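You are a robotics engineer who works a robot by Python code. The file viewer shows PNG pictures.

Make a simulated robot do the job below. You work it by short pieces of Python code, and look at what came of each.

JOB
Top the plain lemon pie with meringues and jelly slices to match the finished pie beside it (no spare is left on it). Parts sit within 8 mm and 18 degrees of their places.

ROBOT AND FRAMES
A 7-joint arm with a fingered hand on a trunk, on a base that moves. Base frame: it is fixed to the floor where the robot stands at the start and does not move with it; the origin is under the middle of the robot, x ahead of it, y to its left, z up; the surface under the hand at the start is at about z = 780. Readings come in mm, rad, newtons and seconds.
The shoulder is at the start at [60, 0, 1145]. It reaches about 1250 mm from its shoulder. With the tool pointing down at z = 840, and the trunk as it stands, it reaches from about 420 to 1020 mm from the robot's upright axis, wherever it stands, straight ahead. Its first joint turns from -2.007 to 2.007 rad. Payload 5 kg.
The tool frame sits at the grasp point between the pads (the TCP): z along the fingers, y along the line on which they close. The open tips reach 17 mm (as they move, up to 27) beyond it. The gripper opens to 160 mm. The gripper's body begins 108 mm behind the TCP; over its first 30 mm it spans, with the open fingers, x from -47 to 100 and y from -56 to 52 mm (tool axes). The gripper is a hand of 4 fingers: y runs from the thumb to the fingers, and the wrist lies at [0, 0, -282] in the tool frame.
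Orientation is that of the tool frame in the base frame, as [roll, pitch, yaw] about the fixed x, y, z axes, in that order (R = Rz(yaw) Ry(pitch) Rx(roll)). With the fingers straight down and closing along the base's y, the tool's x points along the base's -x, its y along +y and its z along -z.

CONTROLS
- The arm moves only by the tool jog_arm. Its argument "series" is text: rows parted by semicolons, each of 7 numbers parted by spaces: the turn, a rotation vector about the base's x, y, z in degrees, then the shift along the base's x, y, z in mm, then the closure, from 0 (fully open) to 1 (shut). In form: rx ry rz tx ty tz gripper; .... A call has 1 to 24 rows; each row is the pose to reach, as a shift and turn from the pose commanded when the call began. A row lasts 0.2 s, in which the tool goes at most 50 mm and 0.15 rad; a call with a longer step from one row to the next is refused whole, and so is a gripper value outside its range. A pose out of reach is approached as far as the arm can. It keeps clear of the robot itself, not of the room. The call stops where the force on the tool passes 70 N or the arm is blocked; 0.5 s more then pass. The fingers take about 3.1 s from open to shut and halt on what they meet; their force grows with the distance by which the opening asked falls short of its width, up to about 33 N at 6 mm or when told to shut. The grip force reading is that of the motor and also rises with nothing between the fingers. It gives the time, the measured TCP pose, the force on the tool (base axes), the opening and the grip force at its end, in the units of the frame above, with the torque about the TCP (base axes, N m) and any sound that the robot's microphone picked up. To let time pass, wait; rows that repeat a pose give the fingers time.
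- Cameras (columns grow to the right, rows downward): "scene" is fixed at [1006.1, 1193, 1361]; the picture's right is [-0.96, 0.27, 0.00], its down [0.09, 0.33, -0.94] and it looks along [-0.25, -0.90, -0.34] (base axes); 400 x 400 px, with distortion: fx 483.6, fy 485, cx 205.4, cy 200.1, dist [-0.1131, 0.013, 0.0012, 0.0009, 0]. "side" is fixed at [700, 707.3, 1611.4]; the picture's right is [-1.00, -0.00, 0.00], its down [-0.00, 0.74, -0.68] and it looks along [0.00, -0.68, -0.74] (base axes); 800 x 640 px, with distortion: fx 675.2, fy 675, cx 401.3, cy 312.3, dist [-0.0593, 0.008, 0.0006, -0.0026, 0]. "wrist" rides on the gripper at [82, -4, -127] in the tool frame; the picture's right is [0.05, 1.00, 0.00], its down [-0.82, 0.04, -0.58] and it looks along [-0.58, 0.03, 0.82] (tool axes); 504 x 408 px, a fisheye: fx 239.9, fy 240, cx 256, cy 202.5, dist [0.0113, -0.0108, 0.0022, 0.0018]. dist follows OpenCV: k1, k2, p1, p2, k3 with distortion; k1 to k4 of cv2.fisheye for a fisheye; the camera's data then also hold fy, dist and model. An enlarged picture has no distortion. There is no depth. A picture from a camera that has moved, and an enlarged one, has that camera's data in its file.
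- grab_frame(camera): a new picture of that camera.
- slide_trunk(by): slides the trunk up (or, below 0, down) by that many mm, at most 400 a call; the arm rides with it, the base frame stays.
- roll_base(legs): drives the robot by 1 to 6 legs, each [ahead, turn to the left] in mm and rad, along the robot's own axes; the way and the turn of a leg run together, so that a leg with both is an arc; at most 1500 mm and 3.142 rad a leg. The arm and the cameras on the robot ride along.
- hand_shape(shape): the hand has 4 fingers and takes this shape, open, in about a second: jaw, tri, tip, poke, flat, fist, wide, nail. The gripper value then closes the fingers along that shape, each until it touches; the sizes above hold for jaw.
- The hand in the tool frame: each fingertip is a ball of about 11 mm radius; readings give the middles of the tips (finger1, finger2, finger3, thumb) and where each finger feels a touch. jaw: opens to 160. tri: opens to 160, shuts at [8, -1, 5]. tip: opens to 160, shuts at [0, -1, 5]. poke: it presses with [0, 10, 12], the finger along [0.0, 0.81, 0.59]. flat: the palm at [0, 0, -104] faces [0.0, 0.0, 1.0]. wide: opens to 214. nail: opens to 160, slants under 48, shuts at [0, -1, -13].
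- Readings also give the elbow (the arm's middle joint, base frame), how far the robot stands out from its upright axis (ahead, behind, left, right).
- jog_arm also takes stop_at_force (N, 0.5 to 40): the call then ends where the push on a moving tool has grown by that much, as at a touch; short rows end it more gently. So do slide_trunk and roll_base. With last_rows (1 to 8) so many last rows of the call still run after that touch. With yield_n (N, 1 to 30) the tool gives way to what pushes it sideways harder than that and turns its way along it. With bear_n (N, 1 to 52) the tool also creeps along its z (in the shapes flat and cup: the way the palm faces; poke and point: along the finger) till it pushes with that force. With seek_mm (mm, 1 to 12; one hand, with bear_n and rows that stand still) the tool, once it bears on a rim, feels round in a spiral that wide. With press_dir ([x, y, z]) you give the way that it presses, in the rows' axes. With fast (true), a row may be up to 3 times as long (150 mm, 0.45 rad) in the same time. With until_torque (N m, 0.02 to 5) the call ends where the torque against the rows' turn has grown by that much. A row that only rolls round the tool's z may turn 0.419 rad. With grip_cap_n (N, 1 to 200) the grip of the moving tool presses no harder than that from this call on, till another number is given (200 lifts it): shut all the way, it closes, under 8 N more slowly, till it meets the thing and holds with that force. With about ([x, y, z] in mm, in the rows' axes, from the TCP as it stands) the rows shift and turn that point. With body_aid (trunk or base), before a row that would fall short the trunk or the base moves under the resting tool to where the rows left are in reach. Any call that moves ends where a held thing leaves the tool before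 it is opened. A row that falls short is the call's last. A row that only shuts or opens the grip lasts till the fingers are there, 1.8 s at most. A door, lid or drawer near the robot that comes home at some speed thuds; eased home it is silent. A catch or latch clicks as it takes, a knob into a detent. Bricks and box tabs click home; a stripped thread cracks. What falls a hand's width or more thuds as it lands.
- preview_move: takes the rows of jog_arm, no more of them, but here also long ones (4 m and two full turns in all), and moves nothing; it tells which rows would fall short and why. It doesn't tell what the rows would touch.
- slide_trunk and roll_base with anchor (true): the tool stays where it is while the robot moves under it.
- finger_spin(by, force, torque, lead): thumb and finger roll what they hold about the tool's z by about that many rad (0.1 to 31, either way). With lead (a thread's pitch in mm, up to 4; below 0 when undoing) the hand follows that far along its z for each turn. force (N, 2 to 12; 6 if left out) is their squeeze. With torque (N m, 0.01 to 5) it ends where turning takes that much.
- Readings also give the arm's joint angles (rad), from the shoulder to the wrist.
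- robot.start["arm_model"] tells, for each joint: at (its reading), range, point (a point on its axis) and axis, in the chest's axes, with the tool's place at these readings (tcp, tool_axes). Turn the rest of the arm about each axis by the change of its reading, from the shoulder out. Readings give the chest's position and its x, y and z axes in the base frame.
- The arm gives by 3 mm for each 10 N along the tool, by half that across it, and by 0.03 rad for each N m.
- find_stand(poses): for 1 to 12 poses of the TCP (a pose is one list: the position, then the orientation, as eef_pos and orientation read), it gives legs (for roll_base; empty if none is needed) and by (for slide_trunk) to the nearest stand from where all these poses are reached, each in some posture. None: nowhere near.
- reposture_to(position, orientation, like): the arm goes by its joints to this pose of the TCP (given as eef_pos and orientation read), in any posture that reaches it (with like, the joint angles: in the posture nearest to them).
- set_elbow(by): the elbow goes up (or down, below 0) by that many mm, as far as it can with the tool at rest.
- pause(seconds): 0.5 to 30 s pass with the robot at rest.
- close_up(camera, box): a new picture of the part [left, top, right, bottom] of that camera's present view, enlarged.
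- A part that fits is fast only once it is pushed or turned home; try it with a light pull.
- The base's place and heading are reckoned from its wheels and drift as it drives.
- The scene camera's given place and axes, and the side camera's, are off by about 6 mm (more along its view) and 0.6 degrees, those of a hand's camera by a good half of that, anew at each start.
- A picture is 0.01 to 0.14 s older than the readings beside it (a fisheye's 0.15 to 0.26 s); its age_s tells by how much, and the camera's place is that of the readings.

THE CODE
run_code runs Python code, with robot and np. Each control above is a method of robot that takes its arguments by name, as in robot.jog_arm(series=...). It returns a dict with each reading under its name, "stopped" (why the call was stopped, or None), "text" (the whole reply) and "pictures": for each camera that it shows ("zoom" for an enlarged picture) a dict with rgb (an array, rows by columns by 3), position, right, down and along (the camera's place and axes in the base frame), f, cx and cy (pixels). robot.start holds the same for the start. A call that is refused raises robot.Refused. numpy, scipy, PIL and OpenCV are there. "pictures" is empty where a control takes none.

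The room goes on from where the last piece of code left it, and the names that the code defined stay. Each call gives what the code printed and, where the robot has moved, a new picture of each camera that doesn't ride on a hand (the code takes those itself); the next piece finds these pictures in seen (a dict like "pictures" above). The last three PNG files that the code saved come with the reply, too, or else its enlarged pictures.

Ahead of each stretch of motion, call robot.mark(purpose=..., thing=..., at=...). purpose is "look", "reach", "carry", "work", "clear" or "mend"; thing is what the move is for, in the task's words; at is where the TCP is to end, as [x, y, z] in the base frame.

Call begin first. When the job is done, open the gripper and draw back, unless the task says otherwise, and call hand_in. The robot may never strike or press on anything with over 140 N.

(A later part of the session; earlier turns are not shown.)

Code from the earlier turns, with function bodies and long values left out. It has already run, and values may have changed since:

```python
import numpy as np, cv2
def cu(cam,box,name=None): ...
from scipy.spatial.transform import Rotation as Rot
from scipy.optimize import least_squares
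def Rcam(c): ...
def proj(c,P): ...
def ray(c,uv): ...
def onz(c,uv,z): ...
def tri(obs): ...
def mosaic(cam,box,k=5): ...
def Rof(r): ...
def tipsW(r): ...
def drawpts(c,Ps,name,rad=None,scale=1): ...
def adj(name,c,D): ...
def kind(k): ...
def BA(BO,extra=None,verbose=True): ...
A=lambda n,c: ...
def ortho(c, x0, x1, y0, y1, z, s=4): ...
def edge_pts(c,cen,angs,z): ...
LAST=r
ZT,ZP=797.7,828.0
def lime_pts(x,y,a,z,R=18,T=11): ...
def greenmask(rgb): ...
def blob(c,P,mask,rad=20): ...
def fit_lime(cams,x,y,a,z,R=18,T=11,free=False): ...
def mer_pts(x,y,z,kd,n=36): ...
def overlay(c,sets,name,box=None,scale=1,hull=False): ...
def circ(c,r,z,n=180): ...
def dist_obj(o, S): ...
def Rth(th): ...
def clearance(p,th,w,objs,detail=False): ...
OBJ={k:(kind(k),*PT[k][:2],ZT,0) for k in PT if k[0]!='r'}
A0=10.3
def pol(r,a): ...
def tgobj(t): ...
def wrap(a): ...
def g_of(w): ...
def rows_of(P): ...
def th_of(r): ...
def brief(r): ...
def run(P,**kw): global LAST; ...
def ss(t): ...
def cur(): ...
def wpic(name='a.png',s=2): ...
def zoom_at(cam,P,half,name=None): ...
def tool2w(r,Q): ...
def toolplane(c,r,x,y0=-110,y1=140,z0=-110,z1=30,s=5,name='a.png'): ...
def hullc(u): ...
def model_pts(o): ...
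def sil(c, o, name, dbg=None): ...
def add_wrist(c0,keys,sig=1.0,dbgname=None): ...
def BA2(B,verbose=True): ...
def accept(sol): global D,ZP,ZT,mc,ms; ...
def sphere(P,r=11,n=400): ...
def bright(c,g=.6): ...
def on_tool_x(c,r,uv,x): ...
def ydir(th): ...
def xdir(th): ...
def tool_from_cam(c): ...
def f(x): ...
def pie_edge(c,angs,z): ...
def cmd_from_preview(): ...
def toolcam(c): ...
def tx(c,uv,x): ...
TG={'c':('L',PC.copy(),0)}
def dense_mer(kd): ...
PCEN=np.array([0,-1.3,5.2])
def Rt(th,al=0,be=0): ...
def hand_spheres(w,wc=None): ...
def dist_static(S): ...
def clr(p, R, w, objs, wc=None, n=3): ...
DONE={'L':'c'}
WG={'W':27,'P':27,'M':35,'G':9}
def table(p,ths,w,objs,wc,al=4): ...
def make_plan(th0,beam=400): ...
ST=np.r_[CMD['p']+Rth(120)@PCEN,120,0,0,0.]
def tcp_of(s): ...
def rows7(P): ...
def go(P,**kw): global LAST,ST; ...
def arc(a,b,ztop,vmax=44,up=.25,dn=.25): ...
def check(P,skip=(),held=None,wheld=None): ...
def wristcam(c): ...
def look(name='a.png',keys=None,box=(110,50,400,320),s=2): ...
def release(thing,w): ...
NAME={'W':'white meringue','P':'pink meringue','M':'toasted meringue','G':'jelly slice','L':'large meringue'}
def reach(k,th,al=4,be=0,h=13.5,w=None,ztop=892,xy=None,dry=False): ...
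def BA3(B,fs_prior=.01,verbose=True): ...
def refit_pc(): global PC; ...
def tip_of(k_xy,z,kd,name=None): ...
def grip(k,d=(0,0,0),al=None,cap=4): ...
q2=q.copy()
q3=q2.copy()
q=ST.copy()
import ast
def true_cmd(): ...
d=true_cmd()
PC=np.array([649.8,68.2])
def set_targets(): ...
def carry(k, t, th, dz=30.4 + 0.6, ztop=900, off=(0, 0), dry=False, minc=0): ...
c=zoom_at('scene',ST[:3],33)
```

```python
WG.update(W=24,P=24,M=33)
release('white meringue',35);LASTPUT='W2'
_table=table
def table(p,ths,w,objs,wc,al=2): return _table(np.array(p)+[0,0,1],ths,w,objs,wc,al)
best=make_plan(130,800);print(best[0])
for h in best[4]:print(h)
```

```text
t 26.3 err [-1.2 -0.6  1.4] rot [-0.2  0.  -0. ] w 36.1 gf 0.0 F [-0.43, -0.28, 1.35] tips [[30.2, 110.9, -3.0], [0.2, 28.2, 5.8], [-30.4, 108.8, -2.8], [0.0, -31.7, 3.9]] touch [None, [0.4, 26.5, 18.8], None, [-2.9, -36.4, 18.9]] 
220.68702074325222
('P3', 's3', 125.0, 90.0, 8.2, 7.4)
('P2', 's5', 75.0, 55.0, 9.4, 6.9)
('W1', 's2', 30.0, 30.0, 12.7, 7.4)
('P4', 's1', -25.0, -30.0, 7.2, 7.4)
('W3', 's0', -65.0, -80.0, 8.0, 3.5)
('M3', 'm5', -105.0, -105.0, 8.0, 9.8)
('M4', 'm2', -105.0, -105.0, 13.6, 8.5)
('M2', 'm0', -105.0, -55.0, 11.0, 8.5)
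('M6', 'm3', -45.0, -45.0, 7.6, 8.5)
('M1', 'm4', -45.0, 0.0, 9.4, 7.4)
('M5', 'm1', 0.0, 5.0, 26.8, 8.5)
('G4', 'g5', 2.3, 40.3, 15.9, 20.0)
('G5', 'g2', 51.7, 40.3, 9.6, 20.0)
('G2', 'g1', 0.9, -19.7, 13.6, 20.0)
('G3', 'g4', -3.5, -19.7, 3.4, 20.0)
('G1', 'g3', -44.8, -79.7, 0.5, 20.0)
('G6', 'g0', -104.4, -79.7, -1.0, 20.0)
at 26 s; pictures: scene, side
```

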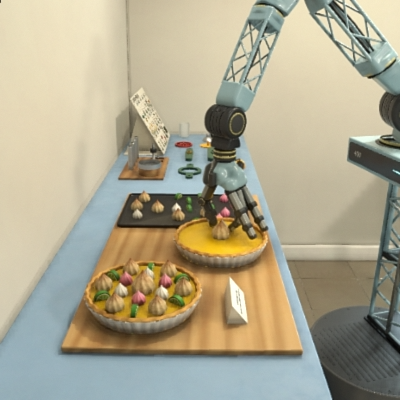

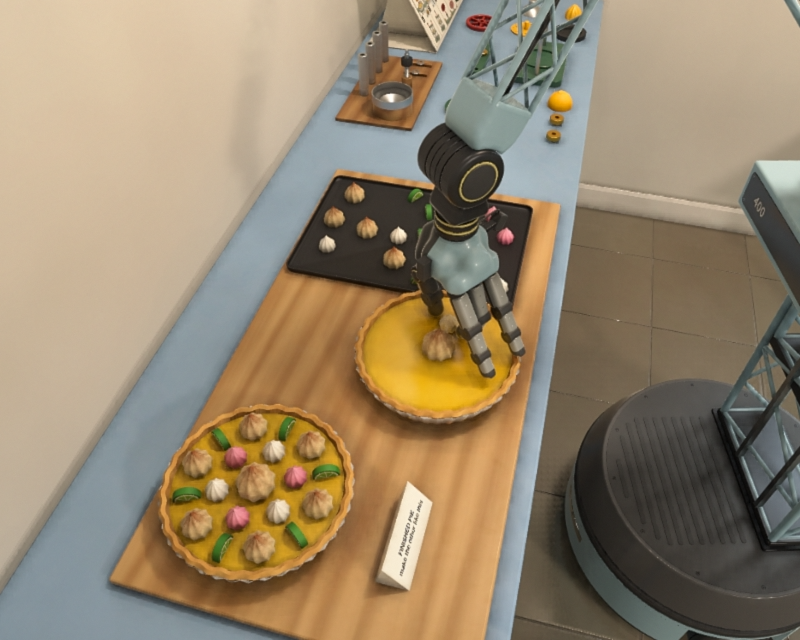

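```python
def hand_spheres(w,wc=None):
    S=[];wc=w if wc is None else wc
    sf=np.radians(np.interp(w,[10,47,68],[50,41,35]));st=np.radians(np.interp(w,[10,47,68],[37,23,15]))
    for y,z,s,sl,r0,L,s2 in((w/2+9.5,6.2,1,sf,10.7,25,sf-.38),(-w/2-12.5,4.3,-1,st,11.8,22,st+.05)):
        for t in(0,.33,.66,1): S.append([0,y+s*t*L*np.sin(sl),z-t*L*np.cos(sl),r0+t*1.3])
        for t in(12,24): S.append([0,y+s*(L*np.sin(sl)+t*np.sin(s2)),z-L*np.cos(sl)-t*np.cos(s2),r0+1.5])
    for y,z in((108,-2.3),(124,-13)):
        for x in(30,-30):
            for t in(0,15,30): S.append([x,y-t*.5,z-t*.87,11+t/20])
    return np.array(S)
ZP=829.6;DZ=32.3
for k in DONE: OBJ[k]=OBJ[k][:3]+(ZP,OBJ[k][4])
reach('P3',125,al=1.5,h=13.6,w=39,ztop=893)
look();
c=zoom_at('side',[*PC,ZP+20],60);overlay(A('side',c),[model_pts(OBJ[k]) for k in DONE],'b.png',None,1,True)
```

```text
rows 14 least clearance (1.4, 'static', 12, 0)
t 29.5 err [0.  1.1 1.3] rot [ 0.1 -0.  -0.1] w 38.8 gf 0.0 F [0.2, -1.3, 1.0] tips [[29.6, 124.7, -14.7], [0.3, 29.8, 6.1], [-29.7, 125.3, -15.2], [0.0, -31.7, 3.9]] touch [None, None, None, [-0.5, -35.3, 18.2]]
at 29 s; pictures: scene, side, a.png, b.png
```

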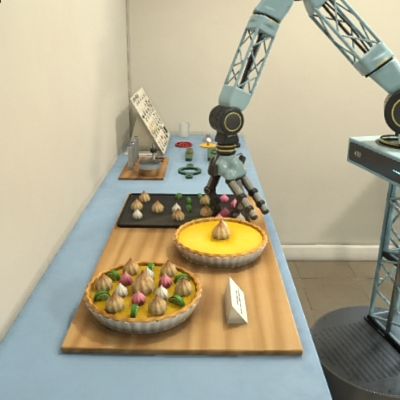

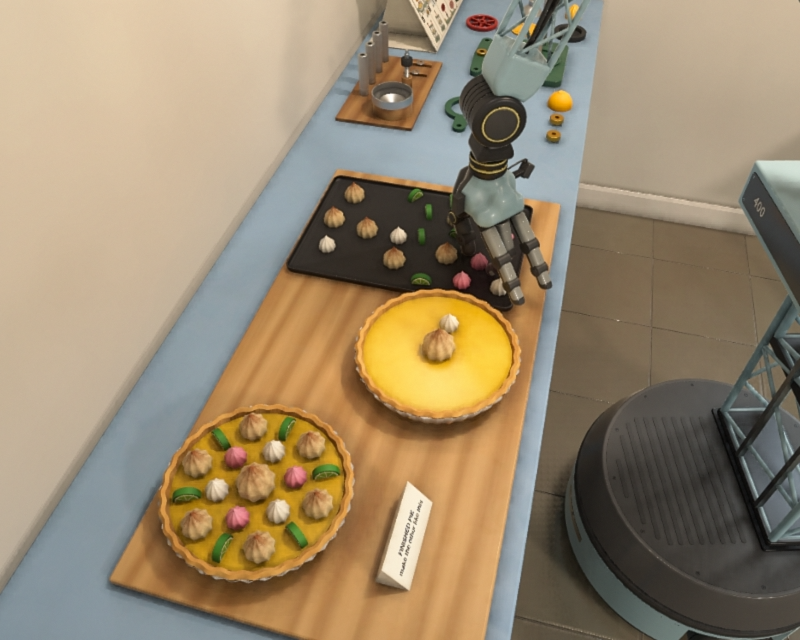

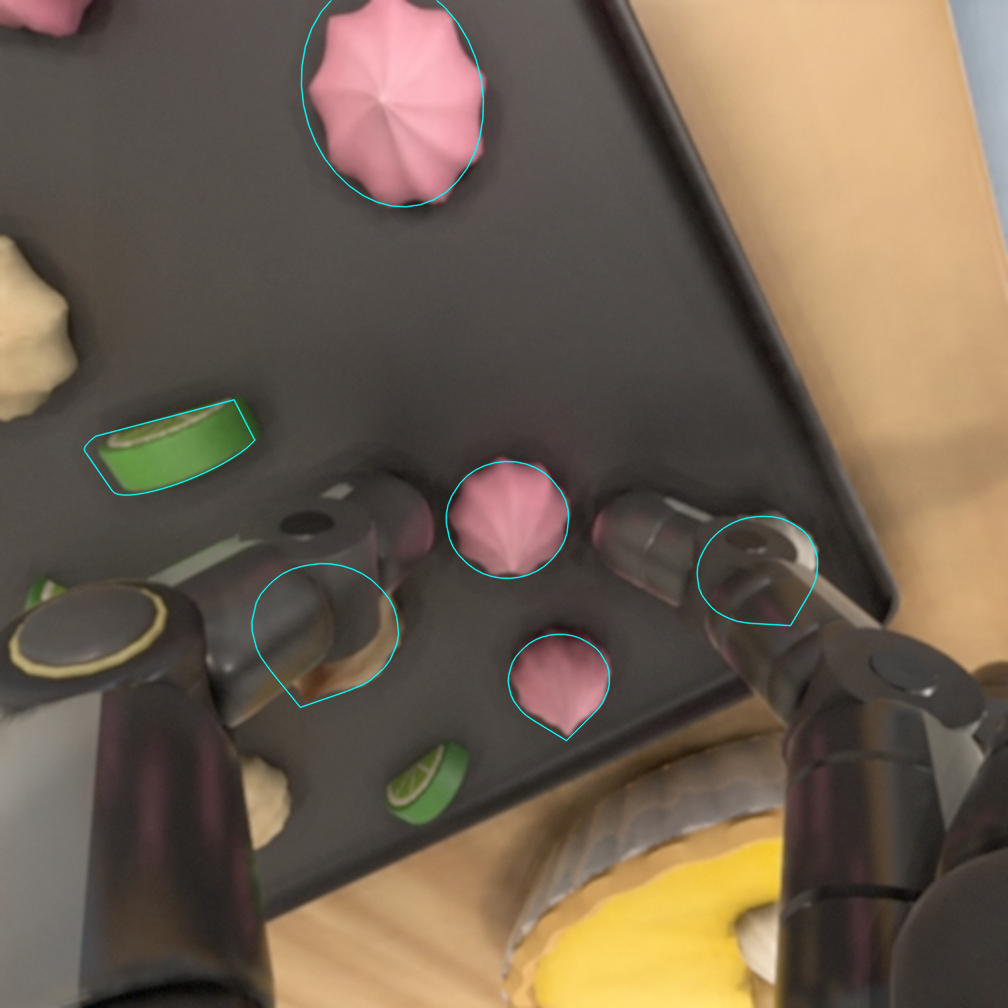

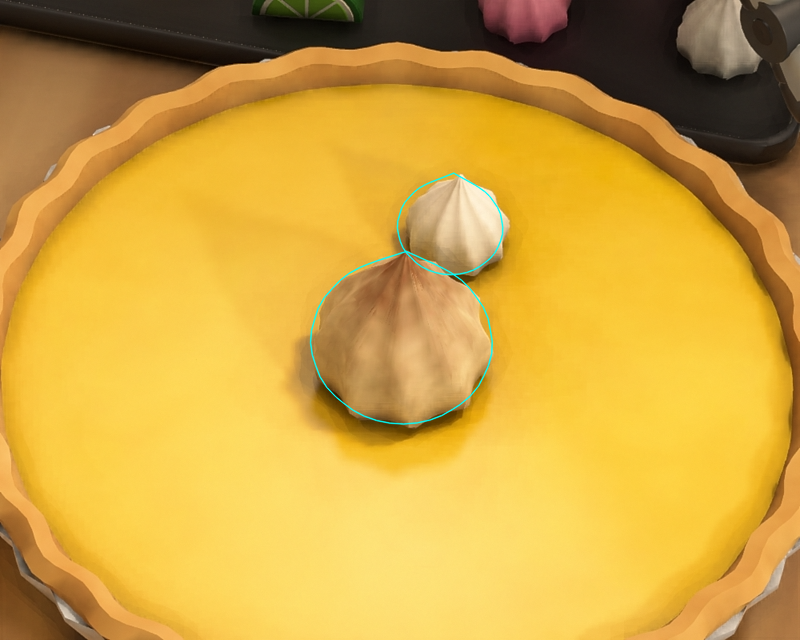

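```python
def grip(k,d=(0,0,0),cap=4):
    q=ST.copy();q[:3]+=d;q[6]=max(WG[k[0]]-8,0)
    r=go([q,q] if np.any(d) else [q],grip_cap_n=cap)
    t=r.get('touch');ok=t is not None and t[1] is not None and t[3] is not None and abs(r['width']-WG[k[0]])<4.5 and r['grasp_force']>cap*.6
    print('held' if ok else 'NOT HELD');return ok
def held_off(k):
    # where the touches put the part's middle, from the pinch centre along tool y
    f=LAST['fingertips'];return (f[1][1]+f[3][1])/2+.5-PCEN[1]
if grip('P3',(0,0,.3)):
    print(held_off('P3'));carry('P3','s3',90,dz=DZ,ztop=890,off=(0,.7))
look();
```

```text
t 31.0 err [0.2 1.  1.4] rot [-0.1 -0.1 -0.1] w 25.3 gf 3.7 F [-0.4, 0.5, 1.3] tips [[30.5, 108.8, -2.6], [0.1, 22.3, 5.5], [-29.9, 113.3, -5.8], [0.1, -25.4, 3.8]] touch [None, [-2.4, 13.6, 9.0], None, [-1.7, -16.2, 8.7]] 
held
0.2500000000000011
rows 14 least clearance (5.0, 'static', 12, 13)
STOPPED at [ 566.25363669 -149.04717657  828.56496269]
t 32.1 err [-0.7 -0.2  0. ] rot [ 0.1  0.1 34.9] w 18.8 gf 4.1 F [-0.5, 1.0, 0.2] tips [[29.7, 120.6, -12.1], [-0.4, 16.1, 4.0], [-29.9, 121.0, -12.5], [0.3, -22.2, 2.9]] touch None stopped in row 4: the held thing left the tool; the commanded pose is now the measured one
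   > stopped in row 4: the held thing left the tool; the commanded pose is now the measured one
at 32 s; pictures: scene, side, a.png
```

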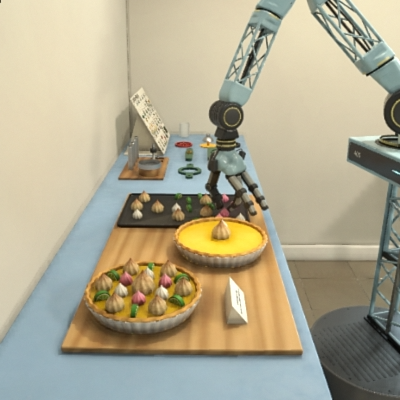

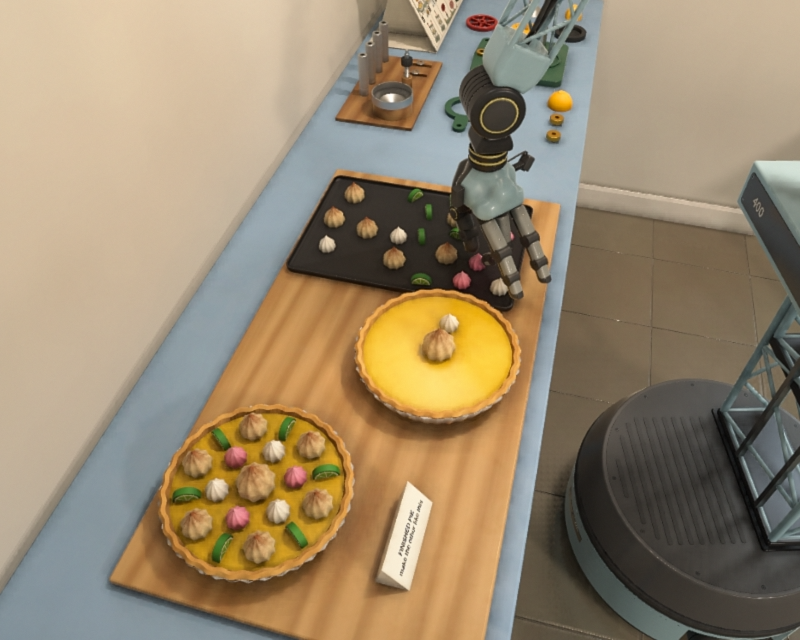

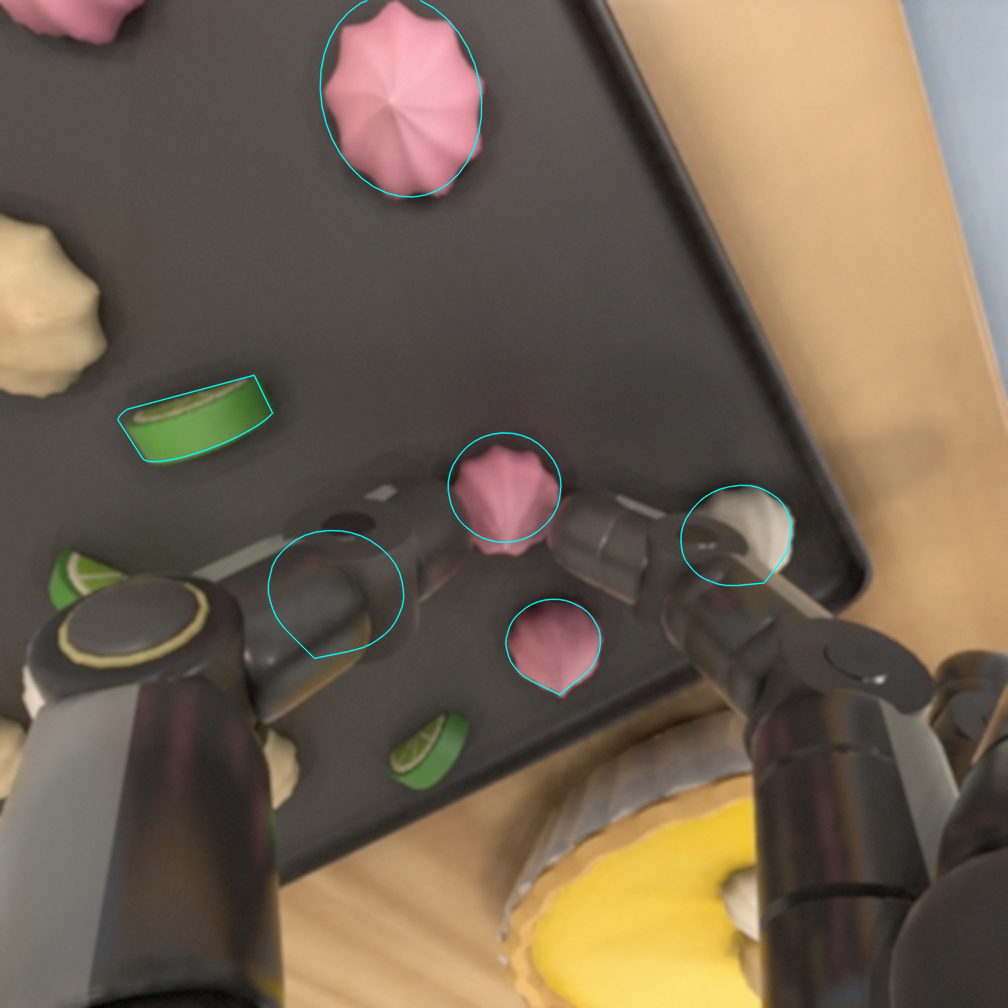

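```python
def resync():
    global ST
    R=Rof(LAST)
    s=least_squares(lambda x:Rot.from_matrix(Rt(*x)@R.T).as_rotvec(),[th_of(LAST),ST[4],ST[5]]);ST[3:6]=s.x
    ST[:3]=np.array(LAST['eef_pos'])+R@PCEN;ST[:3]+=true_cmd();print('ST',ST.round(1))
resync()
def fit_mer(c,k,z,start=None,dbg=None):
    # fit x,y of a meringue to the edge of its colour in a picture; fingers may hide parts of it
    o=OBJ[k];xy=np.array(o[1:3] if start is None else start,float)
    im=cv2.GaussianBlur(c['rgb'],(0,0),1.2).astype(np.float32);s=im[...,0]-.35*im[...,2]
    for it in range(4):
        u=proj(c,mer_pts(*xy,z,o[0]));cen,area,h=hullc(u);h=h[:,0];rad=np.sqrt(area/np.pi)
        ang=np.radians(np.arange(0,360,6));dv=np.c_[np.cos(ang),np.sin(ang)]
        roi=np.zeros(s.shape,np.uint8);cv2.fillConvexPoly(roi,h.astype(np.int32),1);k_=int(rad*.3)
        big=cv2.dilate(roi,cv2.getStructuringElement(2,(2*k_+1,)*2));fg=np.median(s[roi>0]);bg=np.percentile(s[(big>0)&(roi==0)],35)
        m=((s>bg+(fg-bg)*.42)&(big>0)).astype(np.uint8);m=cv2.morphologyEx(m,cv2.MORPH_OPEN,np.ones((3,3),np.uint8))
        n,lab,st,ce=cv2.connectedComponentsWithStats(m);i=1+st[1:,4].argmax();yy,xx=np.nonzero(lab==i);sup=(np.c_[xx,yy]@dv.T).max(0)
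        r=least_squares(lambda p:(proj(c,mer_pts(*p[:2],z,o[0]))@dv.T).max(0)+p[2]-sup,[*xy,0],loss='cauchy',f_scale=rad*.04);xy=r.x[:2]
    return xy,r.x[2]/rad,np.median(abs(r.fun))/rad
c=A('wrist',wristcam(cu('wrist',(110,50,400,320))))
for k in('P3','P4'):
    xy,a,b=fit_mer(c,k,ZT);print(k,xy.round(1),(xy-OBJ[k][1:3]).round(1),round(a,2),round(b,3))
xy=fit_mer(c,'P3',ZT)[0]
overlay(bright(c,.7),[mer_pts(*xy,ZT,2)],'a.png',None,2,True)
c=zoom_at('side',[*xy,ZT+15],53);overlay(bright(A('side',c)),[mer_pts(*xy,ZT,2)],'b.png',None,1,True)
```

```text
ST [ 5.669e+02 -1.492e+02  8.279e+02  1.249e+02  1.600e+00  1.000e-01
  1.600e+01]
P3 [ 570.  -147.3] [2.9 2.3] -0.02 0.019
P4 [ 602.1 -101.4] [1.  2.1] -0.04 0.021
at 32 s; pictures: scene, side, a.png, b.png
```

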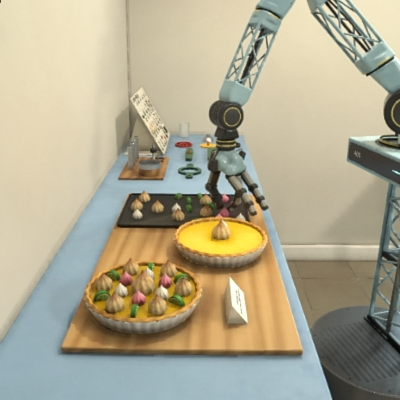

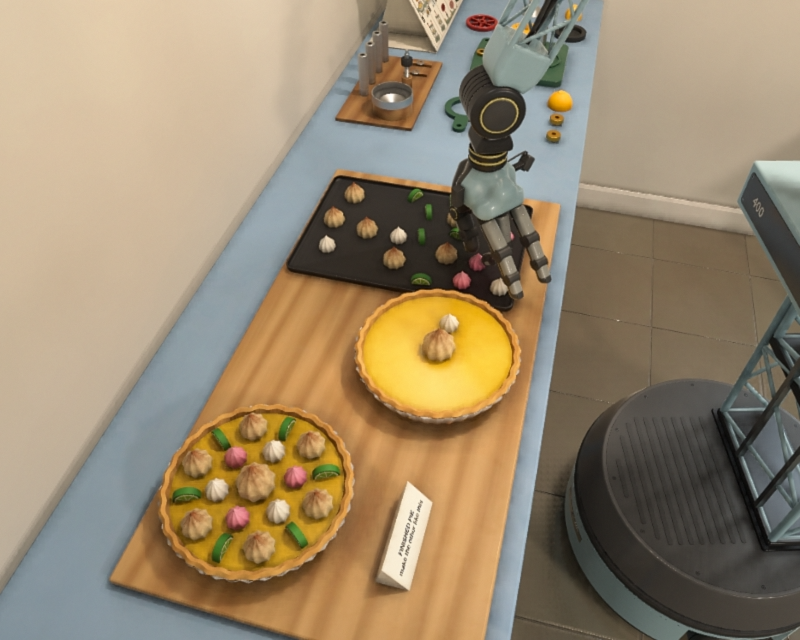

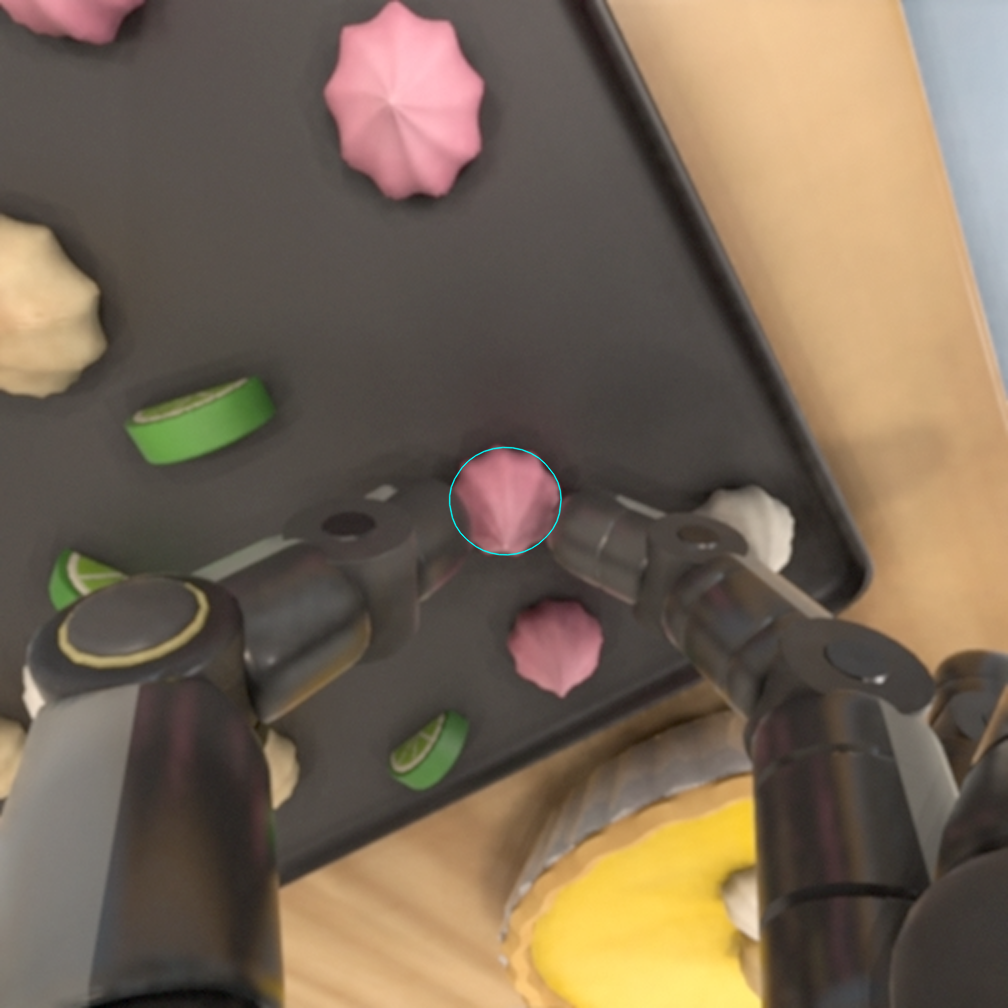

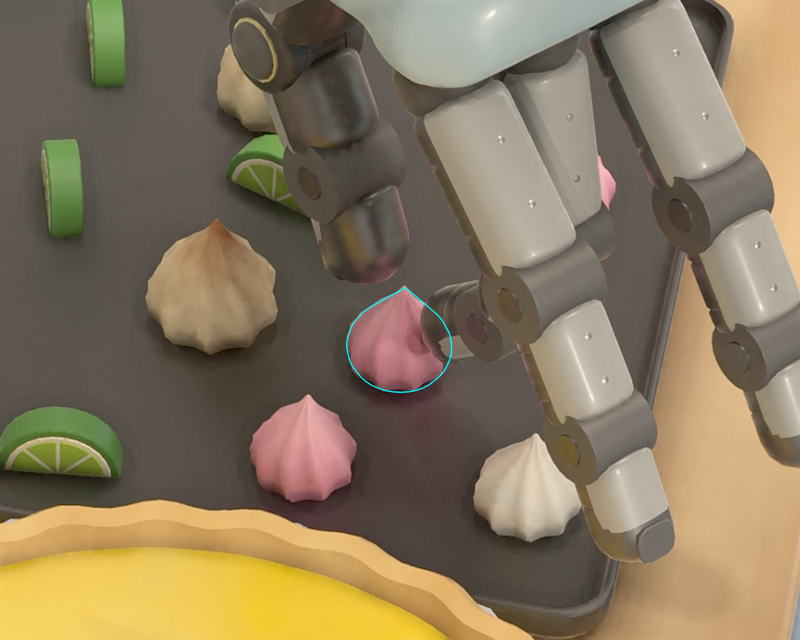

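```python
OBJ['P3']=(2,569.6,-147.8,ZT,0)
a=ST.copy();b=np.r_[OBJ['P3'][1:3],810.3,125,0,0,38]
q1=a.copy();q1[6]=28;q1[:2]=(a[:2]+b[:2])/2;q2=b.copy();q2[2]=a[2]-1
P=[q1,q2]+[np.r_[b[:2],z,b[3:]] for z in(822,815,811.5,810.3)]
check(np.array(P),['P3'])
robot.mark(purpose='mend',thing='pink meringue',at=list(tcp_of(b)[0].round(1)))
go(P)
c=A('wrist',look());xy=fit_mer(c,'P3',ZT)[0];print(xy,(xy-ST[:2])@xdir(ST[3]),(xy-ST[:2])@ydir(ST[3]))
```

```text
rows 6 least clearance (1.4, 'static', 15, 5)
t 33.6 err [0.  0.  1.4] rot [ 0.2 -0.2 -0.2] w 37.9 gf 0.0 F [-0.3, -0.4, 1.5] tips [[29.9, 118.8, -10.5], [-0.3, 28.5, 6.6], [-30.1, 124.9, -14.5], [-0.5, -31.1, 3.9]] touch [None, None, None, [4.0, -35.3, 18.7]] 
[ 569.34697427 -147.53544137] 0.05552194913211126 0.36184334117371497
at 34 s; pictures: scene, side, a.png
```

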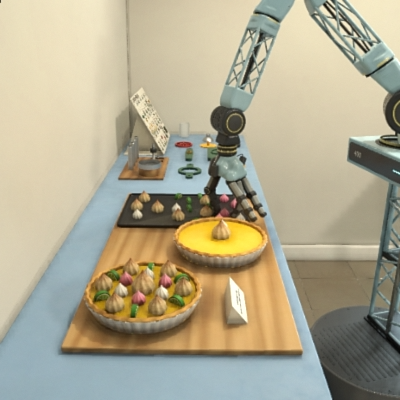

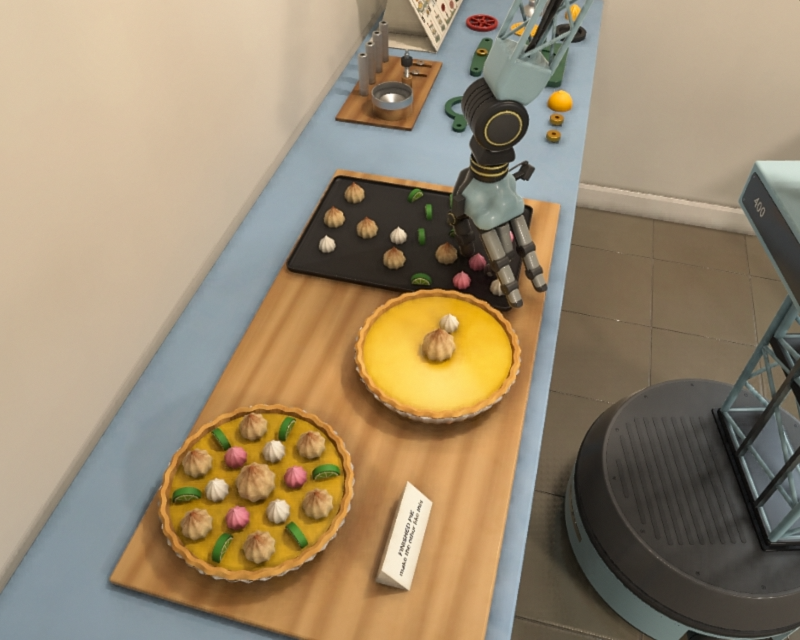

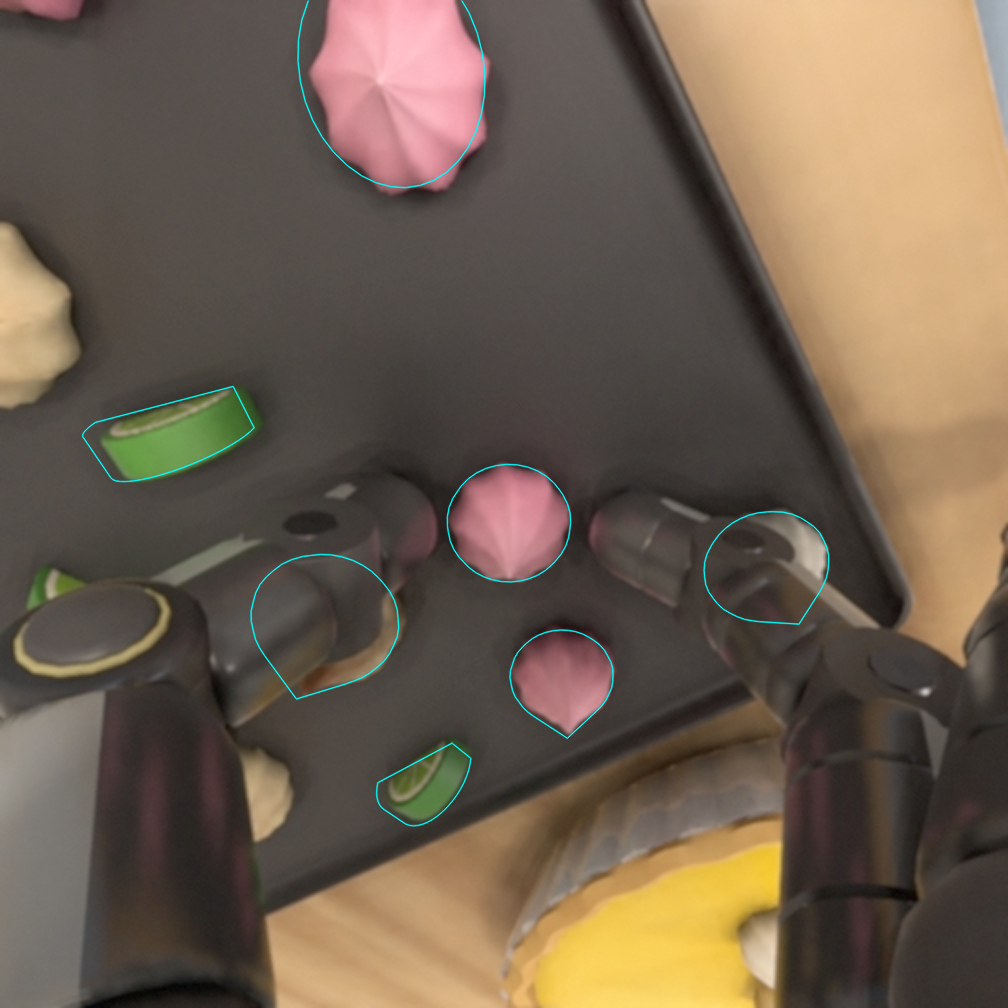

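```python
q=ST.copy();q0=q.copy();q[6]=16
r=go([q0,q0,q,q],grip_cap_n=4,bear_n=3)
d=true_cmd();print(d);ST[:3]+=d;print(ST)
look();
```

```text
t 34.9 err [ 0.5 -1.5  0.9] rot [ 0.1 -0.3 -0.2] w 23.9 gf 4.2 F [0.47, -0.71, 3.36] tips [[29.6, 119.1, -8.9], [-0.1, 22.4, 7.3], [-30.4, 124.0, -13.2], [-0.6, -27.1, 3.5]] touch [None, [-2.5, 13.2, 8.6], None, [2.1, -25.1, 14.4]] 
[ 0.27362296 -0.80145066  0.425     ]
[ 569.87362296 -148.60145066  810.725       125.            0.
    0.           16.        ]
at 35 s; pictures: scene, side, a.png
```

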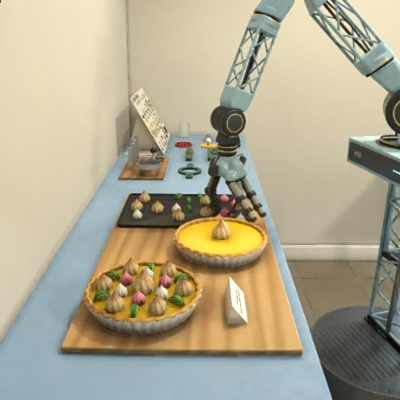

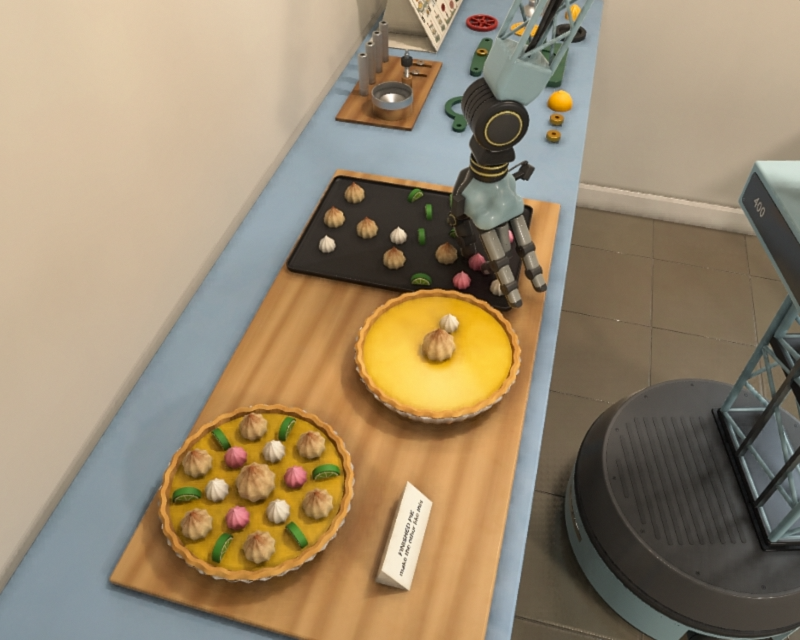

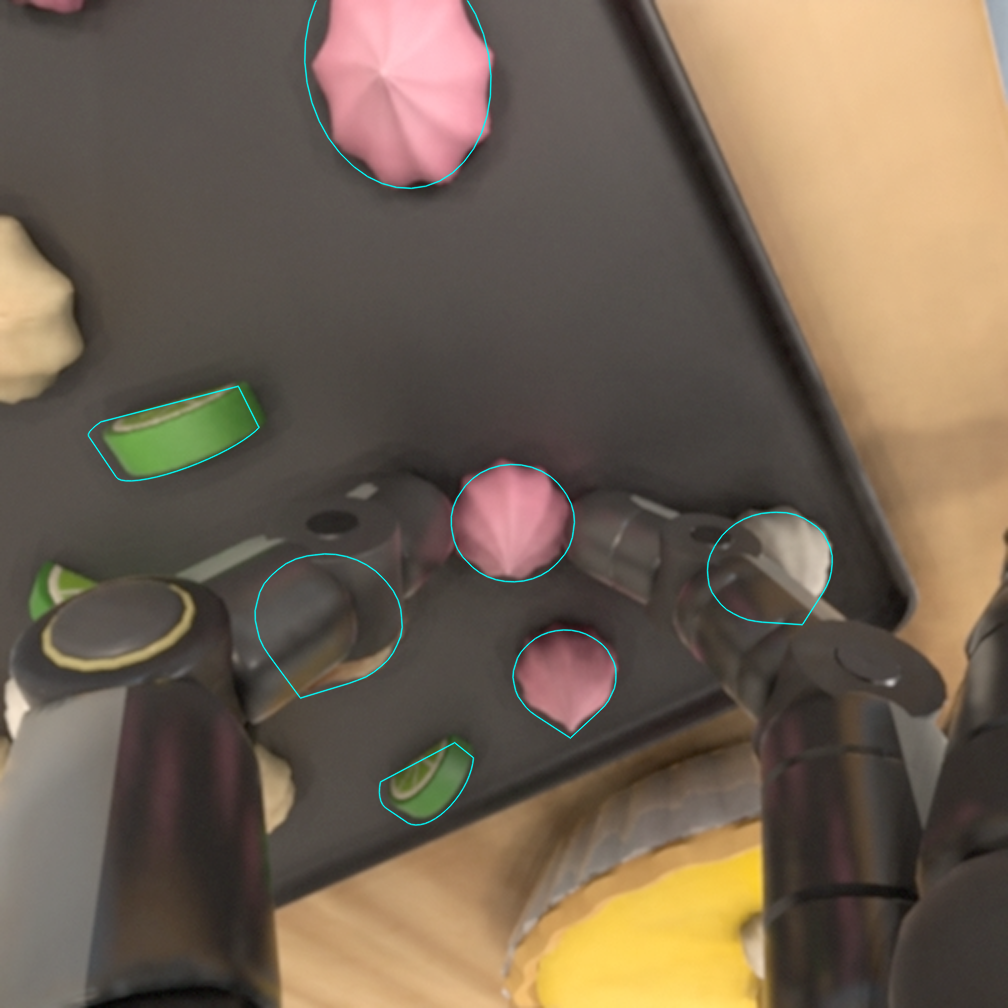

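```python
def carry(k,t,th,dz=None,ztop=890,off=(0,0),dry=False,minc=0,xy=None):
    dz=DZ if dz is None else dz
    b=ST.copy();b[:2]=(TG[t][1] if xy is None else xy)-off[0]*xdir(th)-off[1]*ydir(th);b[2]+=dz;b[3]=th
    a=ST.copy();a[2]+=2;a0=ST.copy();a0[2]+=.8
    P=np.r_[[a0,a],arc(a,b,ztop)];c=check(P,[k],k,LAST['width']+3)
    tx_=robot.preview_move(series=rows7(P))['text'].split('\n')[0]
    if dry or c<minc or 'every row' not in tx_: print('not run',tx_);return
    robot.mark(purpose='carry',thing=NAME[k[0]],at=list(tcp_of(b)[0].round(1)));r=go(P)
    if not r['stopped']: OBJ[k]=tgobj(t);DONE[k]=t
    else: resync()
    return r
carry('P3','s3',90,dz=32.8,off=(0,.7))
look();
```

```text
rows 16 least clearance (1.2, 'static', 12, 15)
t 38.4 err [-0.   0.3  0.1] rot [ 0.2 -0.3  0.1] w 24.1 gf 3.2 F [-0.2, -0.1, 2.3] tips [[29.3, 115.9, -7.3], [-0.2, 21.5, 6.4], [-30.2, 110.1, -2.8], [0.0, -26.4, 3.9]] touch [None, [-1.9, 13.4, 8.0], None, [1.0, -20.5, 12.1]]
at 38 s; pictures: scene, side, a.png
```

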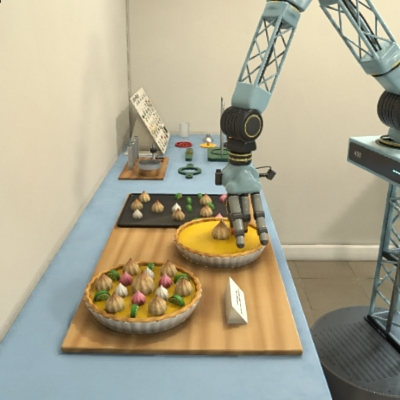

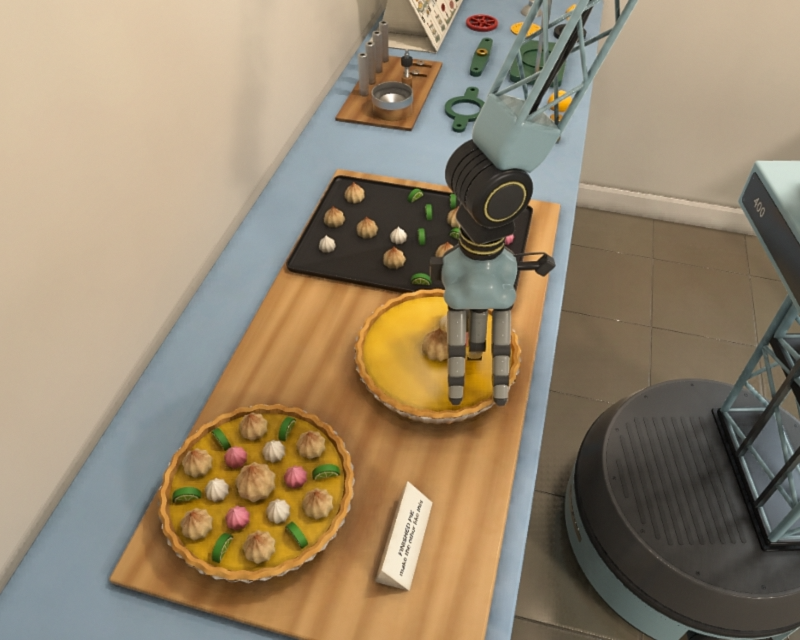

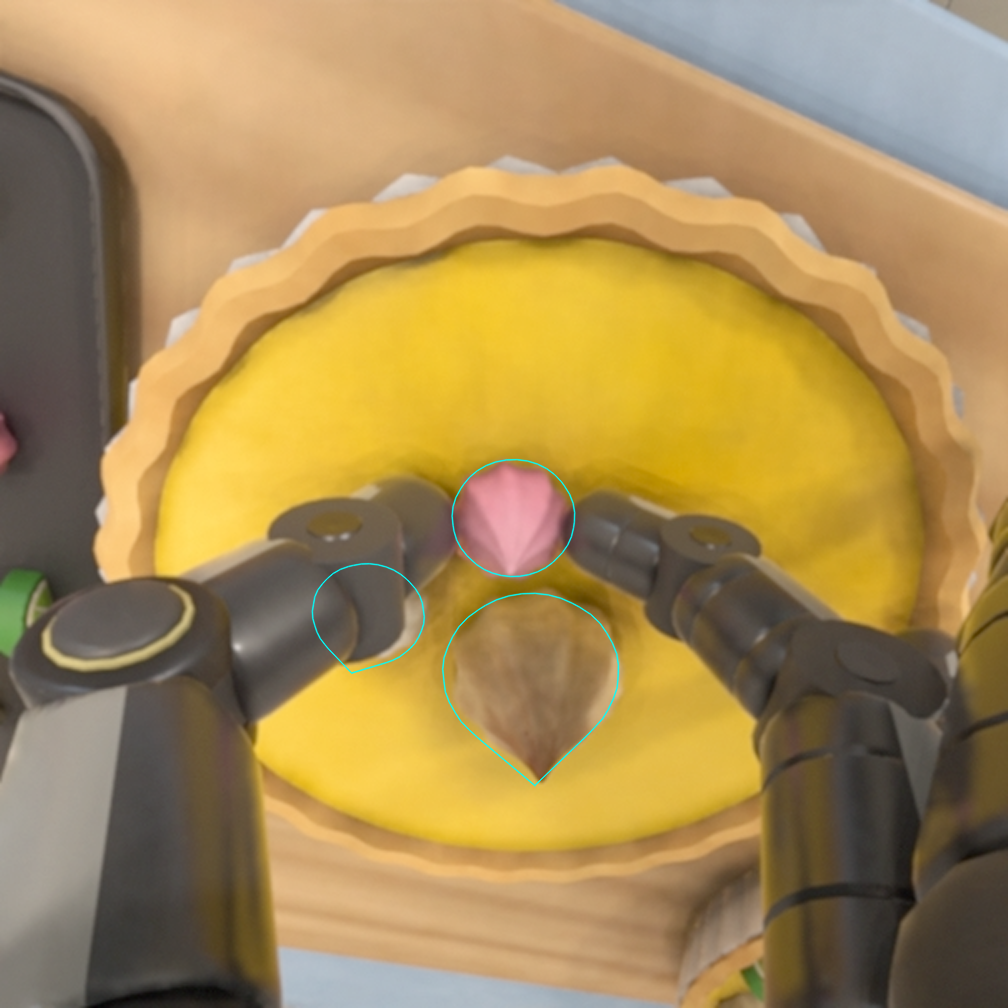

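```python
release('pink meringue',34);LASTPUT='P3'
def table(p,ths,w,objs,wc):
    small=(wc==16)
    return _table(np.array(p)+[0,0,.5 if small else 2],ths,w-(2 if small else 0),objs,wc,0 if small else 3)
best=make_plan(90,800);print(best[0])
for h in best[4]:print(h)
k,t,t1,t2=best[4][0][:4]
reach(k,t1,al=0,h=810.6-ZT,w=38,ztop=893)
def centre(k):
    c=A('wrist',look());xy,a,b=fit_mer(c,k,ZT);d=xy-ST[:2];o=np.array([d@xdir(ST[3]),d@ydir(ST[3])]);print(k,'at',xy.round(1),'off tool x,y',o.round(1),round(a,2),round(b,3));return o
centre(k)
```

```text
t 39.9 err [-0.4  0.6 -0.4] rot [ 0.1 -0.3  0.3] w 39.1 gf 4.4 F [0.06, 0.11, 2.21] tips [[30.0, 118.9, -9.0], [-0.4, 28.2, 5.6], [-30.4, 118.0, -8.9], [-0.3, -32.4, 4.0]] touch [None, [5.2, 26.8, 17.9], None, [4.6, -37.0, 18.5]] 
223.25933408216468
('P4', 's5', 145.0, 80.0, 6.8, 3.1)
('W1', 's0', 20.0, -50.0, 8.8, 4.6)
('P1', 's1', -45.0, 10.0, 9.4, 4.6)
('W3', 's2', -60.0, -135.0, 9.6, 2.0)
('M4', 'm2', -130.0, -120.0, 8.4, 7.9)
('M3', 'm5', -120.0, -115.0, 9.0, 8.2)
('M2', 'm0', -115.0, -55.0, 10.6, 8.2)
('M6', 'm3', -45.0, -45.0, 8.8, 8.2)
('M1', 'm4', -45.0, 0.0, 10.7, 7.9)
('M5', 'm1', 0.0, 5.0, 27.2, 8.2)
('G4', 'g5', 2.3, 40.3, 15.9, 20.0)
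('G5', 'g2', 51.7, 40.3, 12.4, 20.0)
('G2', 'g1', 0.9, -19.7, 13.8, 20.0)
('G3', 'g4', -3.5, -19.7, 3.7, 20.0)
('G1', 'g3', -44.8, -79.7, 1.4, 20.0)
('G6', 'g0', -104.4, -79.7, -0.6, 20.0)
rows 16 least clearance (2.5, 'static', 12, 0)
STOPPED at [599.93194232  58.90841652 843.79800117]
t 40.7 err [1.  0.5 0. ] rot [  0.2  -0.2 -54.7] w 33.2 gf 0.0 F [0.0, 0.3, 1.6] tips [[29.0, 124.4, -15.0], [0.4, 26.9, 5.7], [-29.8, 125.4, -15.0], [0.2, -29.8, 3.9]] touch [None, None, None, [4.7, -34.0, 19.5]] stopped in row 2: the held thing left the tool; the commanded pose is now the measured one
   > stopped in row 2: the held thing left the tool; the commanded pose is now the measured one
P4 at [602.  -71.1] off tool x,y [105.4 -76.2] 0.23 0.2
at 41 s; pictures: scene, side, a.png
```

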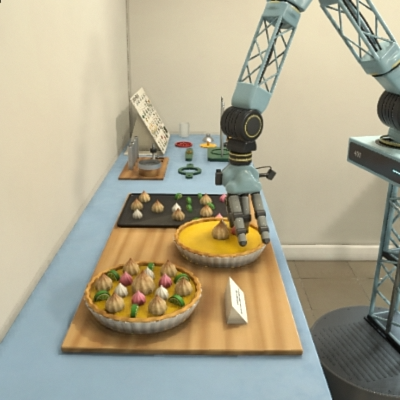

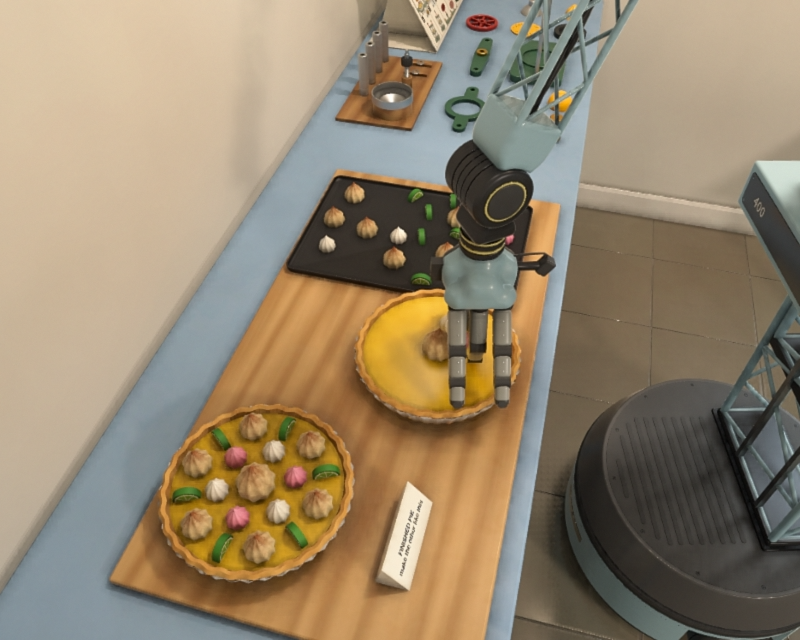

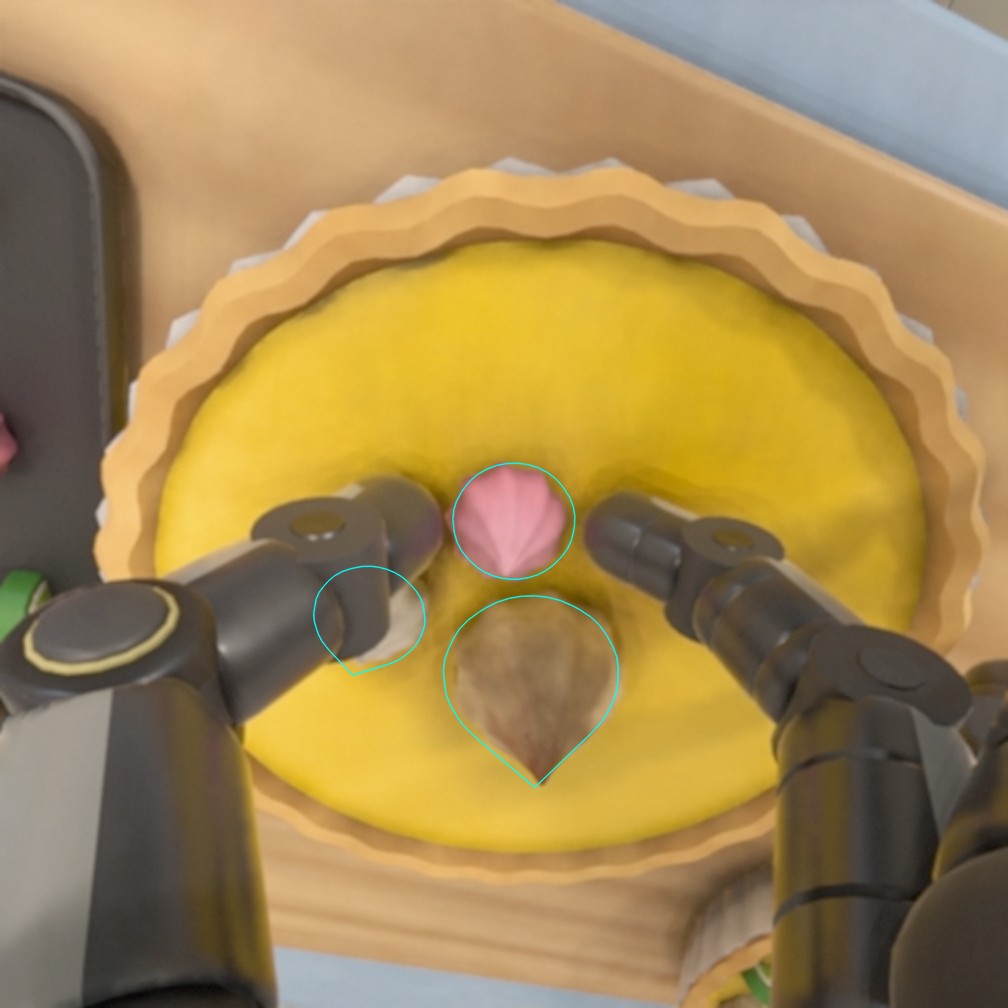

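```python
ST[6]=34;ST[3]=90;resync()
def release(thing,w,up=1.5):
    q=ST.copy();q[6]=w;q[2]+=up
    robot.mark(purpose='clear',thing=thing,at=list(tcp_of(q)[0].round(1)))
    q0=q.copy();q0[2]=ST[2]
    return go([q0,q,q] if up else [q])
def table(p,ths,w,objs,wc):
    small=(wc==16);pie=p[2]>825
    return _table(np.array(p)+[0,0,(1.5 if pie else .5) if small else 2],ths,w-(2 if small else 0),objs,wc,(2 if pie else 0) if small else 3)
best=make_plan(90,800);print(best[0])
for h in best[4]:print(h)
k,t,t1,t2=best[4][0][:4]
if reach(k,t1,al=0,h=810.6-ZT,w=38,ztop=893): centre(k)
```

```text
ST [ 6.013e+02  5.770e+01  8.433e+02  9.030e+01  1.000e-01 -3.000e-01
  3.400e+01]
191.09817592104682
('W1', 's2', 35.0, 35.0, 13.9, 6.2)
('P4', 's1', -25.0, -25.0, 6.8, 6.2)
('W3', 's0', -55.0, -85.0, 9.6, 6.2)
('P1', 's5', -145.0, -140.0, 8.6, 4.1)
('M4', 'm2', -140.0, -120.0, 10.5, 7.9)
('M3', 'm5', -120.0, -115.0, 9.0, 8.2)
('M2', 'm0', -115.0, -55.0, 10.6, 8.2)
('M6', 'm3', -45.0, -45.0, 8.8, 8.2)
('M5', 'm1', 0.0, 5.0, 27.2, 8.2)
('M1', 'm4', 5.0, 5.0, 8.3, 8.6)
('G4', 'g5', 2.3, 40.3, 15.9, 20.0)
('G5', 'g2', 51.7, 40.3, 12.4, 20.0)
('G2', 'g1', 0.9, -19.7, 13.8, 20.0)
('G3', 'g4', -3.5, -19.7, 3.7, 20.0)
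('G1', 'g3', -44.8, -79.7, 1.4, 20.0)
('G6', 'g0', -104.4, -79.7, -0.6, 20.0)
rows 17 least clearance (2.4, 'static', 12, 0)
t 44.3 err [1.  0.3 2. ] rot [ 0.1  0.1 -0.2] w 36.4 gf 0.0 F [-0.8, -0.9, 3.1] tips [[29.0, 124.4, -15.0], [-0.3, 30.3, 8.1], [-29.8, 125.4, -15.0], [0.5, -30.9, 3.7]] touch [None, None, None, [-0.5, -35.4, 19.1]] 
W1 at [ 833.7 -196.6] off tool x,y [ 2.5 -1.6] -0.05 0.023
at 44 s; pictures: scene, side, a.png
```

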